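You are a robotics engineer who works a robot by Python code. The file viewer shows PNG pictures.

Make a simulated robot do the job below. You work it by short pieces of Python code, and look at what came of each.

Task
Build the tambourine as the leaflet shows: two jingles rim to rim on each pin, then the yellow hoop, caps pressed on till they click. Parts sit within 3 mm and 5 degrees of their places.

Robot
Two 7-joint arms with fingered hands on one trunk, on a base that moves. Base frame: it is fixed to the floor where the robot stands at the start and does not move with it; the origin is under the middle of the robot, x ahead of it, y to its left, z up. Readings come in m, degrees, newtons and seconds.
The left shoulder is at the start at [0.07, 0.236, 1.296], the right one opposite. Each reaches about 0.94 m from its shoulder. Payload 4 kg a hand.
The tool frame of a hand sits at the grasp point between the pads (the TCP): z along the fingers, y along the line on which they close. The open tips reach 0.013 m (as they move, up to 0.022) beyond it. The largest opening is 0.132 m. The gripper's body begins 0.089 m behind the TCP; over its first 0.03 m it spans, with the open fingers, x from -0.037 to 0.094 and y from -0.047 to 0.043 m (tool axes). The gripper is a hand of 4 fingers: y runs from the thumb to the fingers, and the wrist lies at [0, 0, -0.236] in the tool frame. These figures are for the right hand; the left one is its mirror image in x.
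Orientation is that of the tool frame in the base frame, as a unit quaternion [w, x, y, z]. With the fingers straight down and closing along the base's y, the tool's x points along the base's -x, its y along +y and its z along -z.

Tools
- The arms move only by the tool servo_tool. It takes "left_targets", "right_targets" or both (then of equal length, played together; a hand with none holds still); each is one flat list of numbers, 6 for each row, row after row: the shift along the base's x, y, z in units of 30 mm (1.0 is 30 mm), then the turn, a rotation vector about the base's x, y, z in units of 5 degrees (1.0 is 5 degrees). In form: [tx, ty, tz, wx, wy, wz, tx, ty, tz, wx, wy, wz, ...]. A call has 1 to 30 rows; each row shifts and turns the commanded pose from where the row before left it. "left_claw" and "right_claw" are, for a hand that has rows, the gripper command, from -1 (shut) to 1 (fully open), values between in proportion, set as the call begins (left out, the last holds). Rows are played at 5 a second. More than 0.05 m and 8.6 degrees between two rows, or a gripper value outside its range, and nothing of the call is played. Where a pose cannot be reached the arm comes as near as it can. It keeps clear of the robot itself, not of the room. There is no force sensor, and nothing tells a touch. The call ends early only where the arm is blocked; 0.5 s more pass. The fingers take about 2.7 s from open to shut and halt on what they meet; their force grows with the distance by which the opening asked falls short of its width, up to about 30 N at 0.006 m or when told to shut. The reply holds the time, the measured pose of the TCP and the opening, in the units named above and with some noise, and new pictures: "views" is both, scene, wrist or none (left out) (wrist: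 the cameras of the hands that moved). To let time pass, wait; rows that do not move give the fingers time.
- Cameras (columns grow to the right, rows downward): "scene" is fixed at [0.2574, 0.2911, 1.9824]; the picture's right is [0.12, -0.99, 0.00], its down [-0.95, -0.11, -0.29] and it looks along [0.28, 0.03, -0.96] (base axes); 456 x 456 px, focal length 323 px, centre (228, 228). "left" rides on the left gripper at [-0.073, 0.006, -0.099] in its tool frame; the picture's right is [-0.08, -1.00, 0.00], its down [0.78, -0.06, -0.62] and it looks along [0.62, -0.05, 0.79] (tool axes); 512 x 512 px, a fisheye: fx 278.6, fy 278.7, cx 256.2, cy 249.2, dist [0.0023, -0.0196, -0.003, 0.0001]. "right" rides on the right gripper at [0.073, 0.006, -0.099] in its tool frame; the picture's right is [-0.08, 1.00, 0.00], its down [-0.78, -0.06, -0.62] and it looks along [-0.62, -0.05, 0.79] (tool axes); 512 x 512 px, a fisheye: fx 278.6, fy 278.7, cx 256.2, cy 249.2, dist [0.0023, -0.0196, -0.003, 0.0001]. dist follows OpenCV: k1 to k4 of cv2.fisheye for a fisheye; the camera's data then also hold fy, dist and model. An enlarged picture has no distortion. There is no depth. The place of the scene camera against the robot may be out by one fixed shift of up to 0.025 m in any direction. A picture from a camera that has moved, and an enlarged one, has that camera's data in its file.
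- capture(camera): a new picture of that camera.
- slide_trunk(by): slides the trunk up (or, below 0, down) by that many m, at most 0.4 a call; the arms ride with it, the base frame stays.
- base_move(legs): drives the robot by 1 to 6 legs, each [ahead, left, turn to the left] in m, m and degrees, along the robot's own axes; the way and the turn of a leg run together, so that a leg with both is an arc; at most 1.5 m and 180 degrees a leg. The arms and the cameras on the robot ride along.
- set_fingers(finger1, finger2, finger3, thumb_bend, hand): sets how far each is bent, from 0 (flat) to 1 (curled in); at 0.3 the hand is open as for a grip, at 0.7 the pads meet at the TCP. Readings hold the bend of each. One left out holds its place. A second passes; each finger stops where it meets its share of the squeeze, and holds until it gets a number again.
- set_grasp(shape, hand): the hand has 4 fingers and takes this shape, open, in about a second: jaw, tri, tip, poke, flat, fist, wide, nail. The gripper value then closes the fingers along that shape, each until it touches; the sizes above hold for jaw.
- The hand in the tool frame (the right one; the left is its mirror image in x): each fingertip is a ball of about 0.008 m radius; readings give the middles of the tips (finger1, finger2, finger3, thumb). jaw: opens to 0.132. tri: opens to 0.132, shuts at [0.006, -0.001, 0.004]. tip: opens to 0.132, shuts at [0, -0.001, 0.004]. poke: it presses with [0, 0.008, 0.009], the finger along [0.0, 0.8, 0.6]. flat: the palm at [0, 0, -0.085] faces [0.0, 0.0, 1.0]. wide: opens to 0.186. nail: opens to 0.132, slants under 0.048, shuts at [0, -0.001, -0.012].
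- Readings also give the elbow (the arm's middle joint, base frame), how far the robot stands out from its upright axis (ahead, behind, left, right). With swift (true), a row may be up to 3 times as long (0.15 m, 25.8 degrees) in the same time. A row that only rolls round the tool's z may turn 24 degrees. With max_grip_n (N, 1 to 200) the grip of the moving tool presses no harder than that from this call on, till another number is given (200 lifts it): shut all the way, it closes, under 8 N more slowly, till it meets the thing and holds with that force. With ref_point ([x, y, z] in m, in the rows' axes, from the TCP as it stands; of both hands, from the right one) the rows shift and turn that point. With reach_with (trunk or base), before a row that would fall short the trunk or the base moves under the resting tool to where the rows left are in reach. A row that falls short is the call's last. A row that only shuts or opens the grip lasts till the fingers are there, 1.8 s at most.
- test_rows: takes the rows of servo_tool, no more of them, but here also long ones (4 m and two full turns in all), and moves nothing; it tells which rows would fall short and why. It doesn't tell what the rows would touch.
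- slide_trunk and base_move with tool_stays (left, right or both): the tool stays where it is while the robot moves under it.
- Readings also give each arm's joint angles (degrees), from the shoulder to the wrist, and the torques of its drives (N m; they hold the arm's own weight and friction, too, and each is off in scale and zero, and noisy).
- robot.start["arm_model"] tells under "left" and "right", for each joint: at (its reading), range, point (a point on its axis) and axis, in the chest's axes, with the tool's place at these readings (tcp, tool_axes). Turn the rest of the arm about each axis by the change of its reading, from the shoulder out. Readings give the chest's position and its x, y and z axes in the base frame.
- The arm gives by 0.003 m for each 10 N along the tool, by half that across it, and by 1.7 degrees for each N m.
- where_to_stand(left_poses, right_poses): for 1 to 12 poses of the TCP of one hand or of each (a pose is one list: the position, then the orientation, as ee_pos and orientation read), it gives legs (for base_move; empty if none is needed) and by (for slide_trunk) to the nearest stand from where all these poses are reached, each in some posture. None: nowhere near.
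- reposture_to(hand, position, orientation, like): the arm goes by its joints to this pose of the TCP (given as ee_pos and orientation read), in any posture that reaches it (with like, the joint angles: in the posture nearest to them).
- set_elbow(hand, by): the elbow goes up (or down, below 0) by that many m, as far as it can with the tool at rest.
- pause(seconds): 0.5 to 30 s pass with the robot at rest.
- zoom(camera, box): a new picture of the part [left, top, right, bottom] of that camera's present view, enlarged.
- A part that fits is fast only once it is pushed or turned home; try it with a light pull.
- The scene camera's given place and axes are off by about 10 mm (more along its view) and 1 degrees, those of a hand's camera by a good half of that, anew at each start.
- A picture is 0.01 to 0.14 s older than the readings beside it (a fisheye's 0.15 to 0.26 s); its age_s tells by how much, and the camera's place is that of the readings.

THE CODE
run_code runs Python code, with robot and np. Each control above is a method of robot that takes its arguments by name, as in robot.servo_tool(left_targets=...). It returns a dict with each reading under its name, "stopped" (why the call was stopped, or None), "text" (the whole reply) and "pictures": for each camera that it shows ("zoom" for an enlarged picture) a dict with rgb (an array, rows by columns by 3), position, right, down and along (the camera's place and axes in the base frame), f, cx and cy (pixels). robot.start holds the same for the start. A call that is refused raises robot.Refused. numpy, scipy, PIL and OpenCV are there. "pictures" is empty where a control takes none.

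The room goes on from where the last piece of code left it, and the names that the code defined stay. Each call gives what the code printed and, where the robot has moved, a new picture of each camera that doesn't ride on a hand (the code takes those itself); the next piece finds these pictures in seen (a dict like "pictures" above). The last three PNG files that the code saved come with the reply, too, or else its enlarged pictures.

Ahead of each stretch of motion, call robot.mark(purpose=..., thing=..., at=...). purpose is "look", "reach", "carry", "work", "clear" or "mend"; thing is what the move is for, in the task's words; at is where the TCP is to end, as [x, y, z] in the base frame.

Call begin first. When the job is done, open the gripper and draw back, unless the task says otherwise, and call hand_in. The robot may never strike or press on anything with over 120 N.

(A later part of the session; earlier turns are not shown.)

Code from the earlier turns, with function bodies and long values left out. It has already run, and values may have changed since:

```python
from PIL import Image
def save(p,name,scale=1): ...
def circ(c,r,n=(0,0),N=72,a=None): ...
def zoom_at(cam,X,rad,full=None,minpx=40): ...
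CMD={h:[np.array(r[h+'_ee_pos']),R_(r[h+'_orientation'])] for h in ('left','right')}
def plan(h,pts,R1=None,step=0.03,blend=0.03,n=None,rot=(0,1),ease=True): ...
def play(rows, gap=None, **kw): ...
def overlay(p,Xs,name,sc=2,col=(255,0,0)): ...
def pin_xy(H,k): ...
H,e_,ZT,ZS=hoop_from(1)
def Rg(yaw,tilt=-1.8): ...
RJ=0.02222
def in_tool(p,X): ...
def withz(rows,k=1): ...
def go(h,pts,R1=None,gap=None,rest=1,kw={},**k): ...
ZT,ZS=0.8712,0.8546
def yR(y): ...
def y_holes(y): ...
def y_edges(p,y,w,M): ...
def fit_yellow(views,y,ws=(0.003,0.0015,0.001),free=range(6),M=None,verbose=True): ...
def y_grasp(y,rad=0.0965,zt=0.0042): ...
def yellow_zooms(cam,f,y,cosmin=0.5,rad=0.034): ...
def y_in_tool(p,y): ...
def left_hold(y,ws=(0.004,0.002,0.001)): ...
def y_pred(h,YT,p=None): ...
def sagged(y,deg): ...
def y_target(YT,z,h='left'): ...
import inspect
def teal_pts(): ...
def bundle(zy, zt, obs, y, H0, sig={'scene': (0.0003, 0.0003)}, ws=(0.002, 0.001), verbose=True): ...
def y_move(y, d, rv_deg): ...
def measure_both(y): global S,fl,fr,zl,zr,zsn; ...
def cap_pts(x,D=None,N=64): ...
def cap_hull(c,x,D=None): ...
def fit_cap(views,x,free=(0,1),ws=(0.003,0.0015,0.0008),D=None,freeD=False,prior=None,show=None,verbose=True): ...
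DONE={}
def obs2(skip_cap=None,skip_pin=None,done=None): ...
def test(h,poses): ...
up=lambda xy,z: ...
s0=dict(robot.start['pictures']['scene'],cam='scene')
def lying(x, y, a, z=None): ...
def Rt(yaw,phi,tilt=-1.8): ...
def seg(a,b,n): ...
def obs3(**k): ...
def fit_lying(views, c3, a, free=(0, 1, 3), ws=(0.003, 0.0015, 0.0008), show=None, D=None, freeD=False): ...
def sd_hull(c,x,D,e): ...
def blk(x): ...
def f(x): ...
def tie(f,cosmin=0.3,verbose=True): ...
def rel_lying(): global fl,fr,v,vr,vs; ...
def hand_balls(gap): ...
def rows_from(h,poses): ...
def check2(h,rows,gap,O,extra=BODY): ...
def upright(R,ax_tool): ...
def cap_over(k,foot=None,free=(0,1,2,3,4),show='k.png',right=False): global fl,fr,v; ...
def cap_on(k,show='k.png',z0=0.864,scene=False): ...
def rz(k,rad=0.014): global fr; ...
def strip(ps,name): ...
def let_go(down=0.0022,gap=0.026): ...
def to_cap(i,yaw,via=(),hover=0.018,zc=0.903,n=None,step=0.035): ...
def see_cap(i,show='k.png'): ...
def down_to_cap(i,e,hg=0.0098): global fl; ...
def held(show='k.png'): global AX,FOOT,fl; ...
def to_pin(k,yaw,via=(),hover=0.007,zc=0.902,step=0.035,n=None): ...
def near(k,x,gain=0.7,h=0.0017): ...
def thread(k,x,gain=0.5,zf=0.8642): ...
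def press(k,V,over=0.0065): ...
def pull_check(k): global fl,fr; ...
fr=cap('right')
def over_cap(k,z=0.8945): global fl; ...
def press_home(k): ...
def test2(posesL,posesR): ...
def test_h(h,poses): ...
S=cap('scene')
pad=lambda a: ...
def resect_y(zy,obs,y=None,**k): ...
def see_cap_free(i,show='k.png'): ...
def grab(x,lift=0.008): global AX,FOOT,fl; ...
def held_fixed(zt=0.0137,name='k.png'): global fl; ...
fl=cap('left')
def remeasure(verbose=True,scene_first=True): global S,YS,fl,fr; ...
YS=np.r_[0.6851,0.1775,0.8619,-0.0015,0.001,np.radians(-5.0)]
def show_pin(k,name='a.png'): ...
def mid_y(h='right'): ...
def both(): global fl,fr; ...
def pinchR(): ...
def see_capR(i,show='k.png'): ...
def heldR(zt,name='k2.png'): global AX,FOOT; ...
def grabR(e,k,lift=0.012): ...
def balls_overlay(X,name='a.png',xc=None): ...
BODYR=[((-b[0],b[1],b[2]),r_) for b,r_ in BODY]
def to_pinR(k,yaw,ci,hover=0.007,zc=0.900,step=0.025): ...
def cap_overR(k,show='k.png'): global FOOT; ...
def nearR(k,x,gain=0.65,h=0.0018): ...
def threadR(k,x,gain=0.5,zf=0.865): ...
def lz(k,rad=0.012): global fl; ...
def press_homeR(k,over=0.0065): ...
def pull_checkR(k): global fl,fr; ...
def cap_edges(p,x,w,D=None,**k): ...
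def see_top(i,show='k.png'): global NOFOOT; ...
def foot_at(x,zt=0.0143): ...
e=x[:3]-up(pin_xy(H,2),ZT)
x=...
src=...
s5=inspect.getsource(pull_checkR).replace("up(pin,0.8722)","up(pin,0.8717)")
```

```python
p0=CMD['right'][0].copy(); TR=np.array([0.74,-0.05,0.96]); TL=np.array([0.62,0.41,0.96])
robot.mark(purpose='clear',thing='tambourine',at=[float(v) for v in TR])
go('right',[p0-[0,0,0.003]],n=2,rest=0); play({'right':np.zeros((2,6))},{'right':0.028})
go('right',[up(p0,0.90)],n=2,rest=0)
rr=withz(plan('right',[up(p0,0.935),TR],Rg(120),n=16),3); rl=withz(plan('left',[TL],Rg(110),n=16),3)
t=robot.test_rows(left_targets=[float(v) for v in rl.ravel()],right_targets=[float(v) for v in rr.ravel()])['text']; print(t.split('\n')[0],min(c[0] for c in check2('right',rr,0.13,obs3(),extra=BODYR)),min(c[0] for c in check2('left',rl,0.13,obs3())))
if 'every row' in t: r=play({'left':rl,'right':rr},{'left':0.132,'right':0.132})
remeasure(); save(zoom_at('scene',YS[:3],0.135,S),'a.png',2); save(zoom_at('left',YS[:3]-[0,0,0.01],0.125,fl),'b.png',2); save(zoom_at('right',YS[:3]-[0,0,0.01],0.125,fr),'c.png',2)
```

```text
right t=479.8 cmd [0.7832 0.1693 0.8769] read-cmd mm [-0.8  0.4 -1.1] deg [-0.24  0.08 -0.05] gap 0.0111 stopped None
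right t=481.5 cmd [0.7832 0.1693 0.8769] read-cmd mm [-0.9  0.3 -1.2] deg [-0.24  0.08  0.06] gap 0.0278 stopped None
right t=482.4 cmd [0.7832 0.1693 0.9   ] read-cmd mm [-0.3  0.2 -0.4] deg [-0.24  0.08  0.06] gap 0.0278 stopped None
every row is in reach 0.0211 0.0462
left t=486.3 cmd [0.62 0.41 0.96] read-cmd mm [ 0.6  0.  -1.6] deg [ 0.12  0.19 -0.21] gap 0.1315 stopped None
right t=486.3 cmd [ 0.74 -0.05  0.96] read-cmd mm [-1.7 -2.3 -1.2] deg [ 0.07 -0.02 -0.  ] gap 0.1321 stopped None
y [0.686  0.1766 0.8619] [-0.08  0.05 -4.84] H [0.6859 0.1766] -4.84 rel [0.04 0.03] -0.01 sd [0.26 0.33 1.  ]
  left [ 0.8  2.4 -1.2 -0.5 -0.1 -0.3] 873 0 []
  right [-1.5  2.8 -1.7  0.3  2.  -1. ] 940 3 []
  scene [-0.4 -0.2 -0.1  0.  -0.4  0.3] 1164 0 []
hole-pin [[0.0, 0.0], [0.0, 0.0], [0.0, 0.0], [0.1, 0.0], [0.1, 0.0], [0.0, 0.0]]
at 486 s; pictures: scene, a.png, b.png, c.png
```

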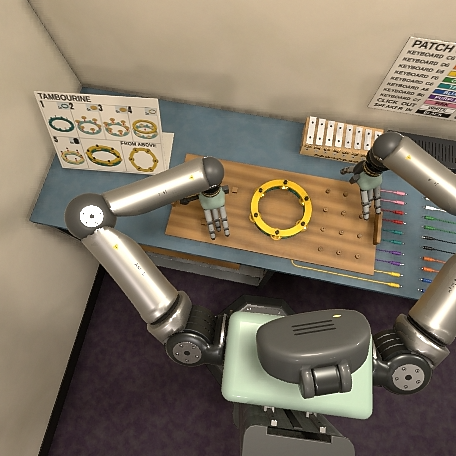

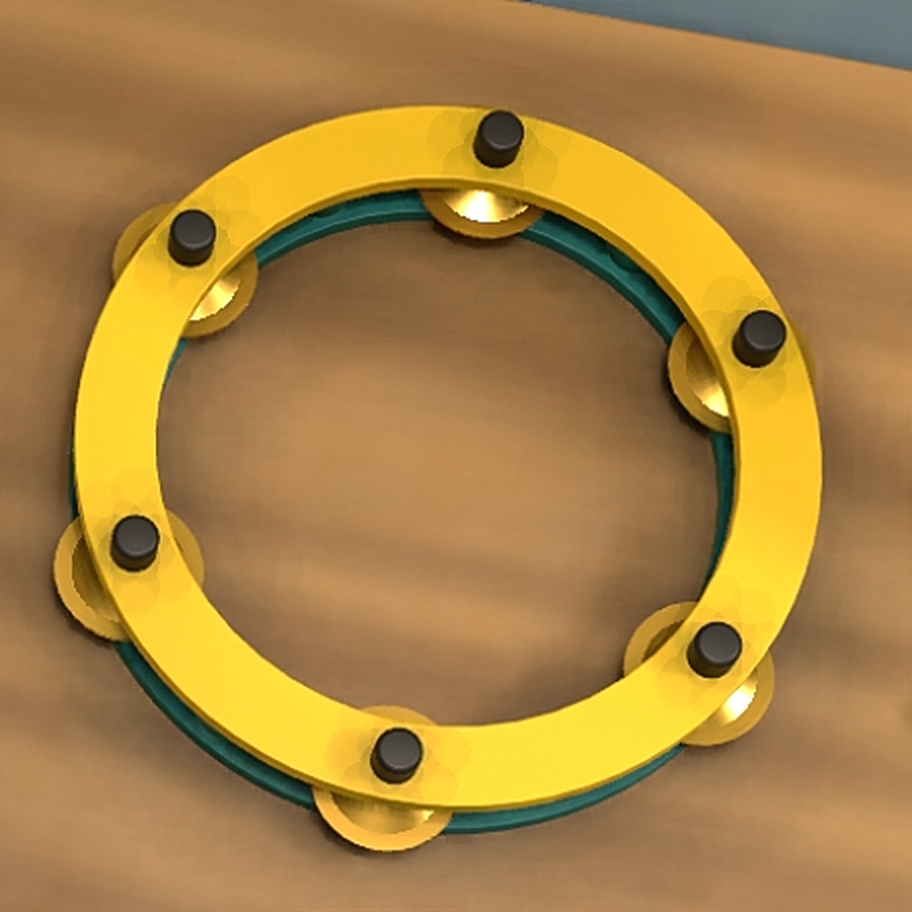

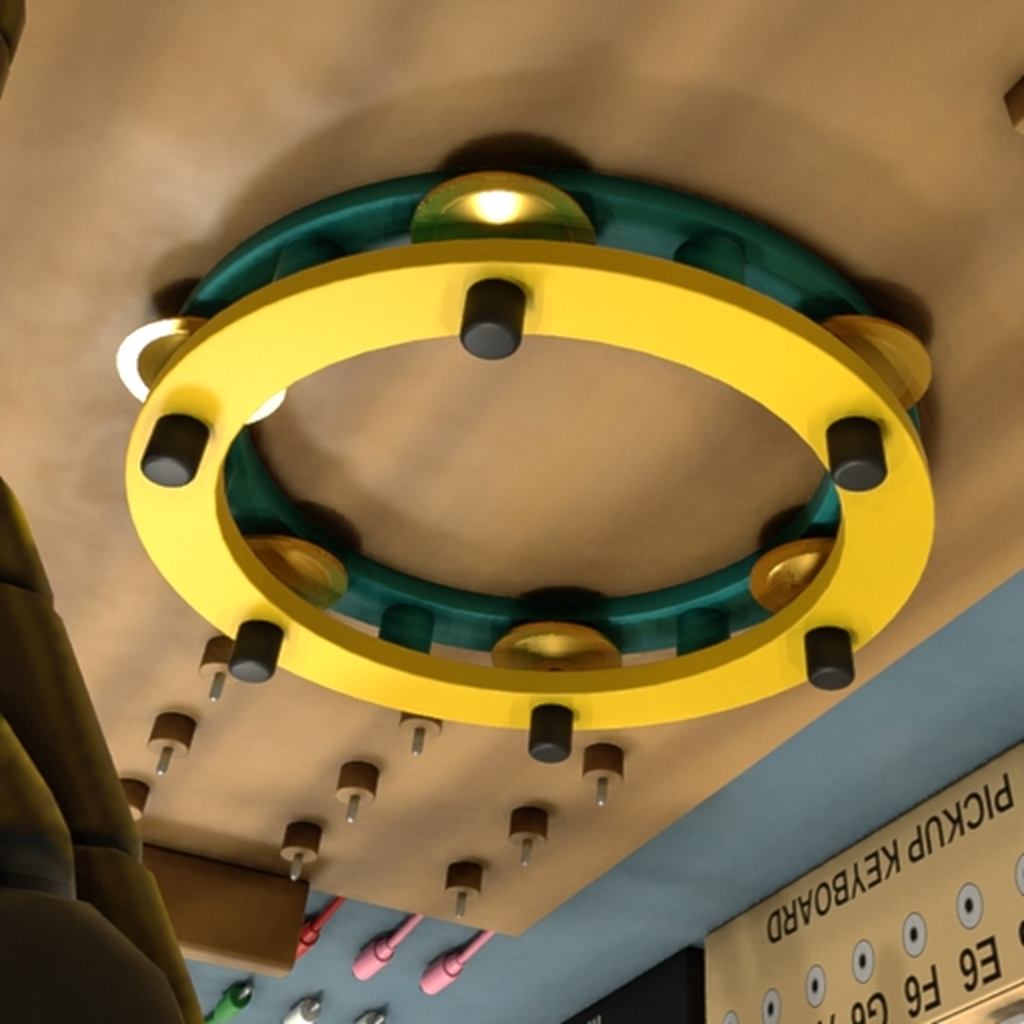

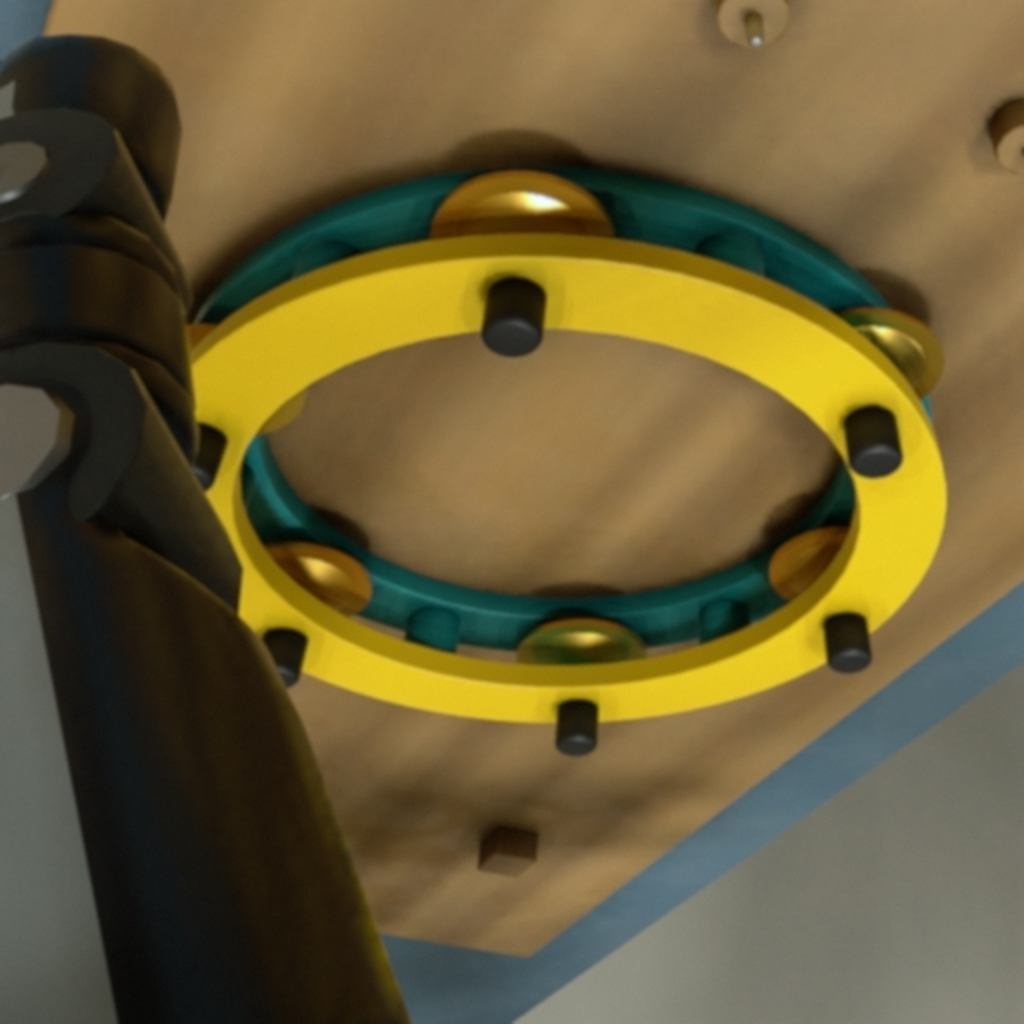

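```python
for k in range(6):
    X=up(pin_xy(H,k),0.862); vs=[zoom_at(cm,X+[0,0,0.006],0.014,f) for cm,f in (('left',fl),('right',fr),('scene',S)) if not (cm=='right' and k in (2,3))]
    x=fit_cap(vs,np.r_[X,0,0],free=(0,1,2,3,4),ws=(0.002,0.001,0.0006),verbose=False,prior=lambda x:np.r_[x[3:]/0.1])
    print('cap',k,'off pin mm',np.round((x[:2]-X[:2])*1000,1),'over hoop',round((x[2]-y_holes(YS)[k][2])*1000,2),'tilt',np.degrees(x[3:]).round(1))
ims=[]
for k in range(6):
    cm,f=('left',fl) if k not in (5,) else ('left',fl)
    v=zoom_at(cm,up(pin_xy(H,k),0.846),0.027,f); overlay(v,[circ(up(pin_xy(H,k),0.846),RJ,N=48)],'t.png',1); ims.append(np.asarray(Image.open('t.png')))
Image.fromarray(np.r_[np.concatenate(ims[:3],1),np.concatenate(ims[3:],1)]).save('a.png')
Image.fromarray(np.concatenate([np.asarray(s0['rgb']),np.asarray(S['rgb'])],1).astype(np.uint8)).resize((1824,912),Image.BICUBIC).save('b.png')
print(RJ)
```

```text
cap 0 off pin mm [-0.1  0.2] over hoop 0.62 tilt [-1.2 -0.8]
cap 1 off pin mm [-0.1  0.5] over hoop 0.53 tilt [-0.7 -1.1]
cap 2 off pin mm [-0.3  0.7] over hoop 0.53 tilt [-1.  -1.4]
cap 3 off pin mm [-0.6  0.6] over hoop 0.55 tilt [-0.9 -2. ]
cap 4 off pin mm [-0.7  0.3] over hoop 0.56 tilt [-0.3 -0.8]
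cap 5 off pin mm [-0.4  0.1] over hoop 0.62 tilt [-0.6 -0.6]
0.02222
at 486 s; pictures: t.png, a.png, b.png
```

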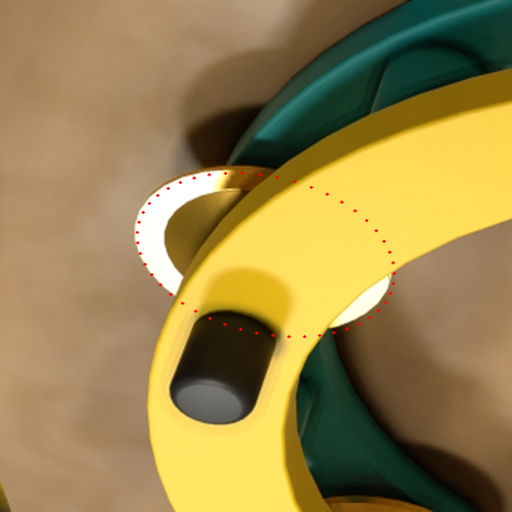

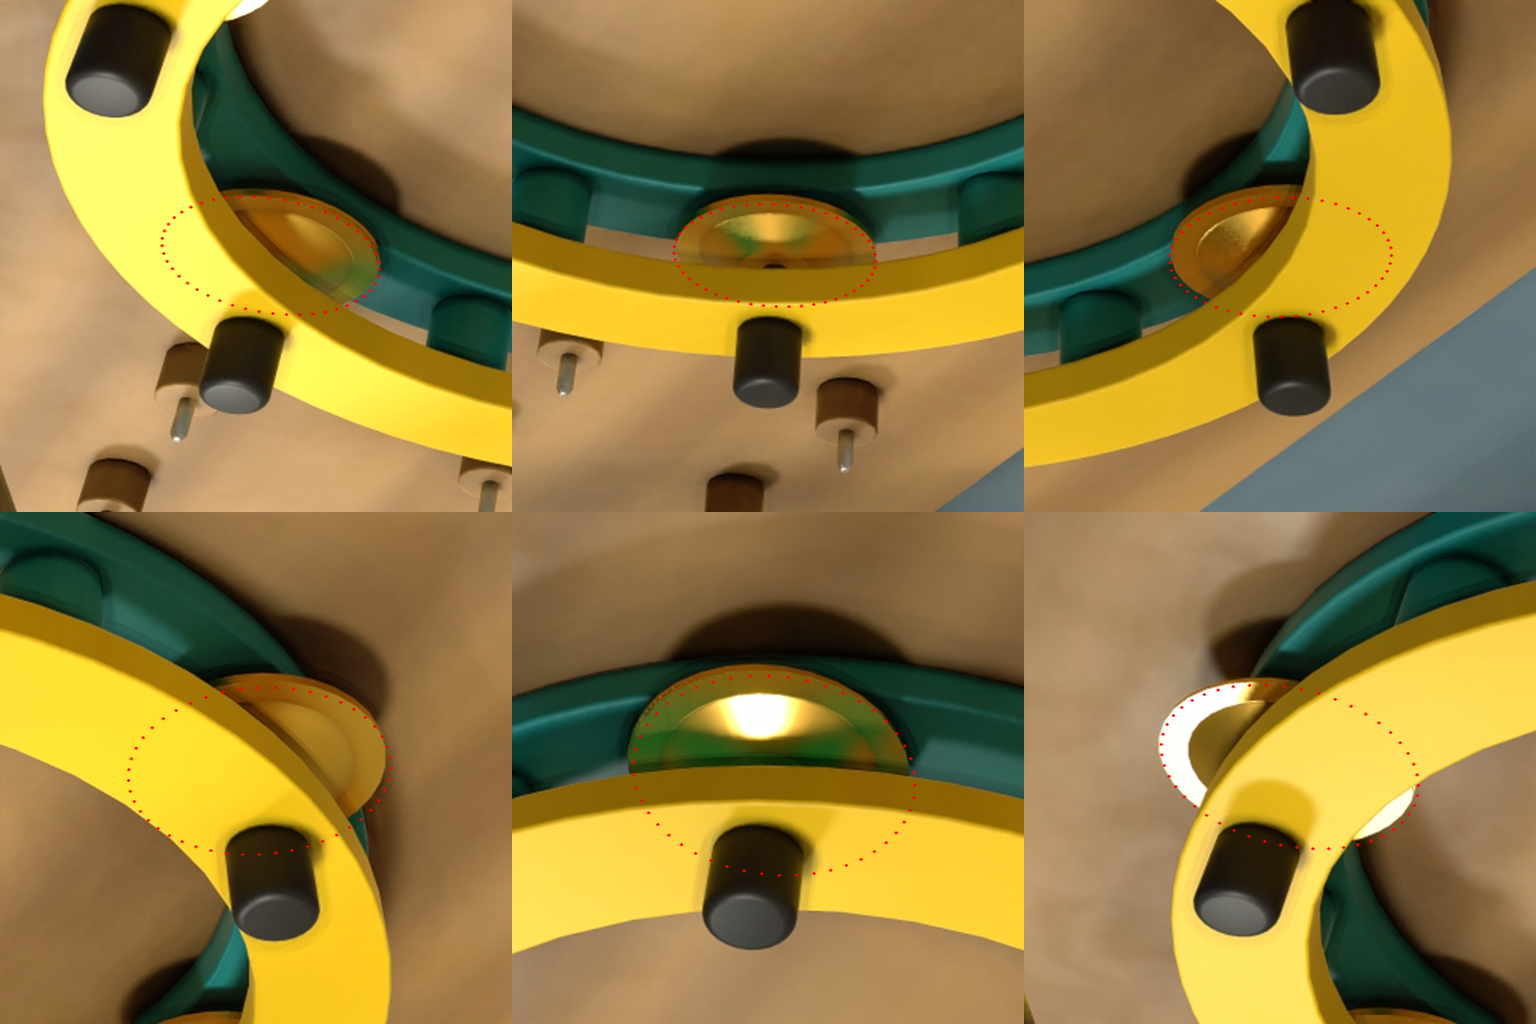

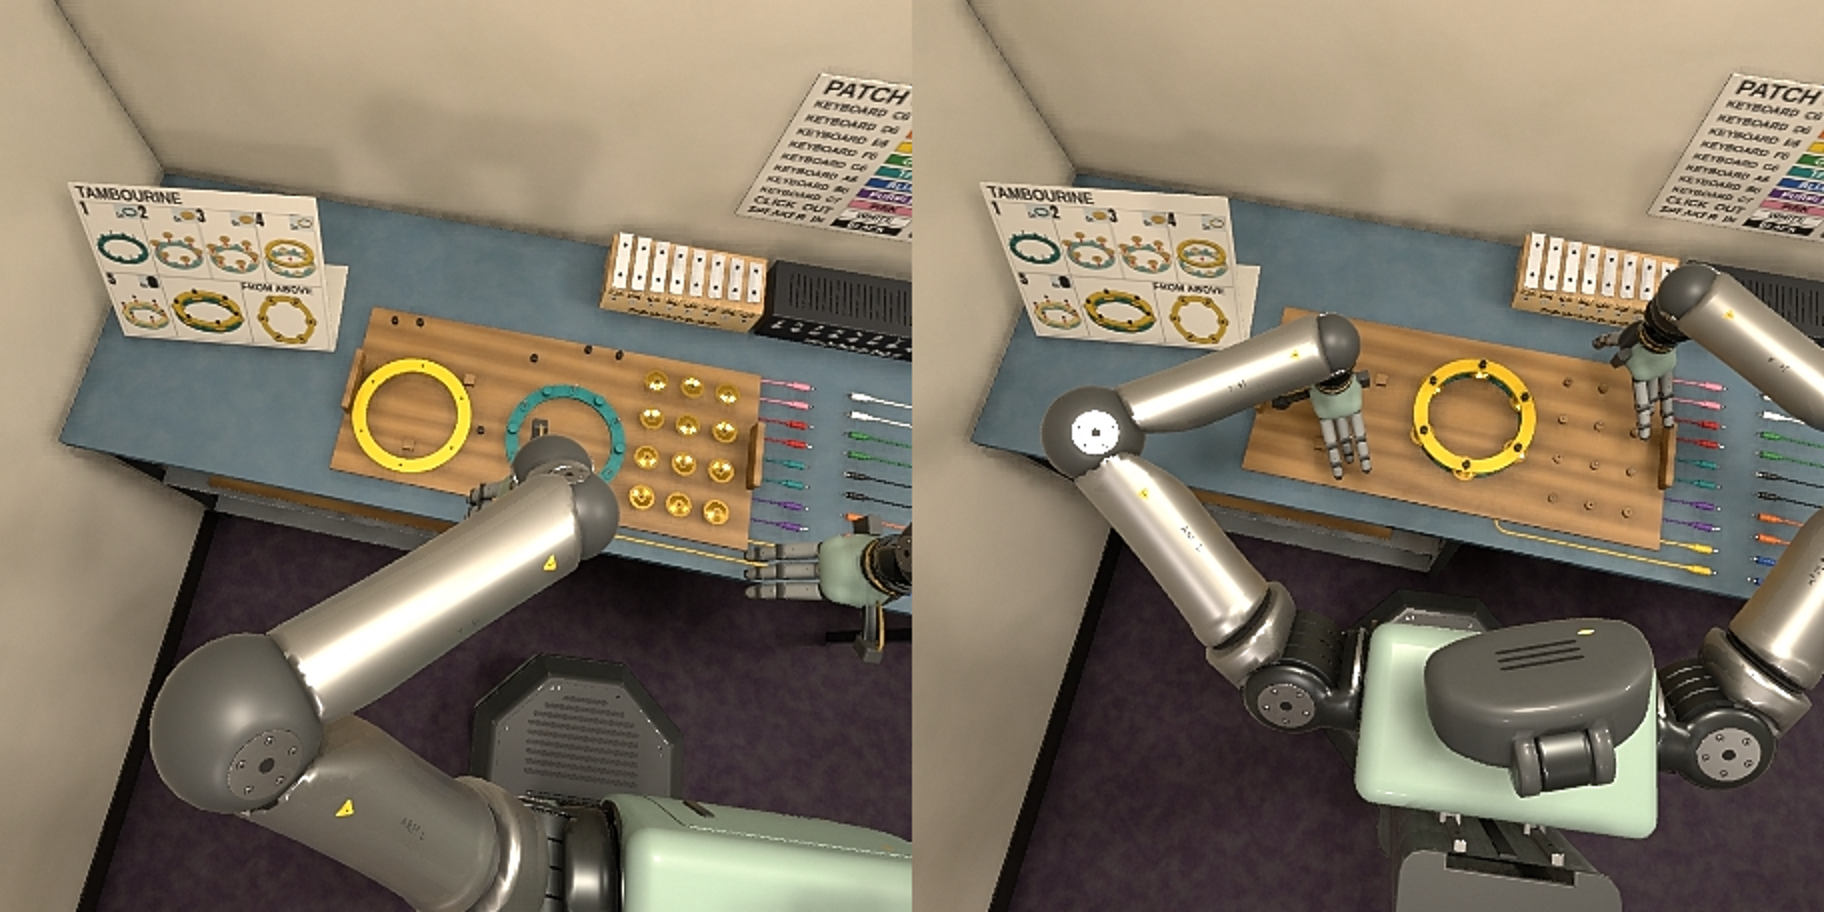

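Request:
hand_in()

```text
Handed in.
```

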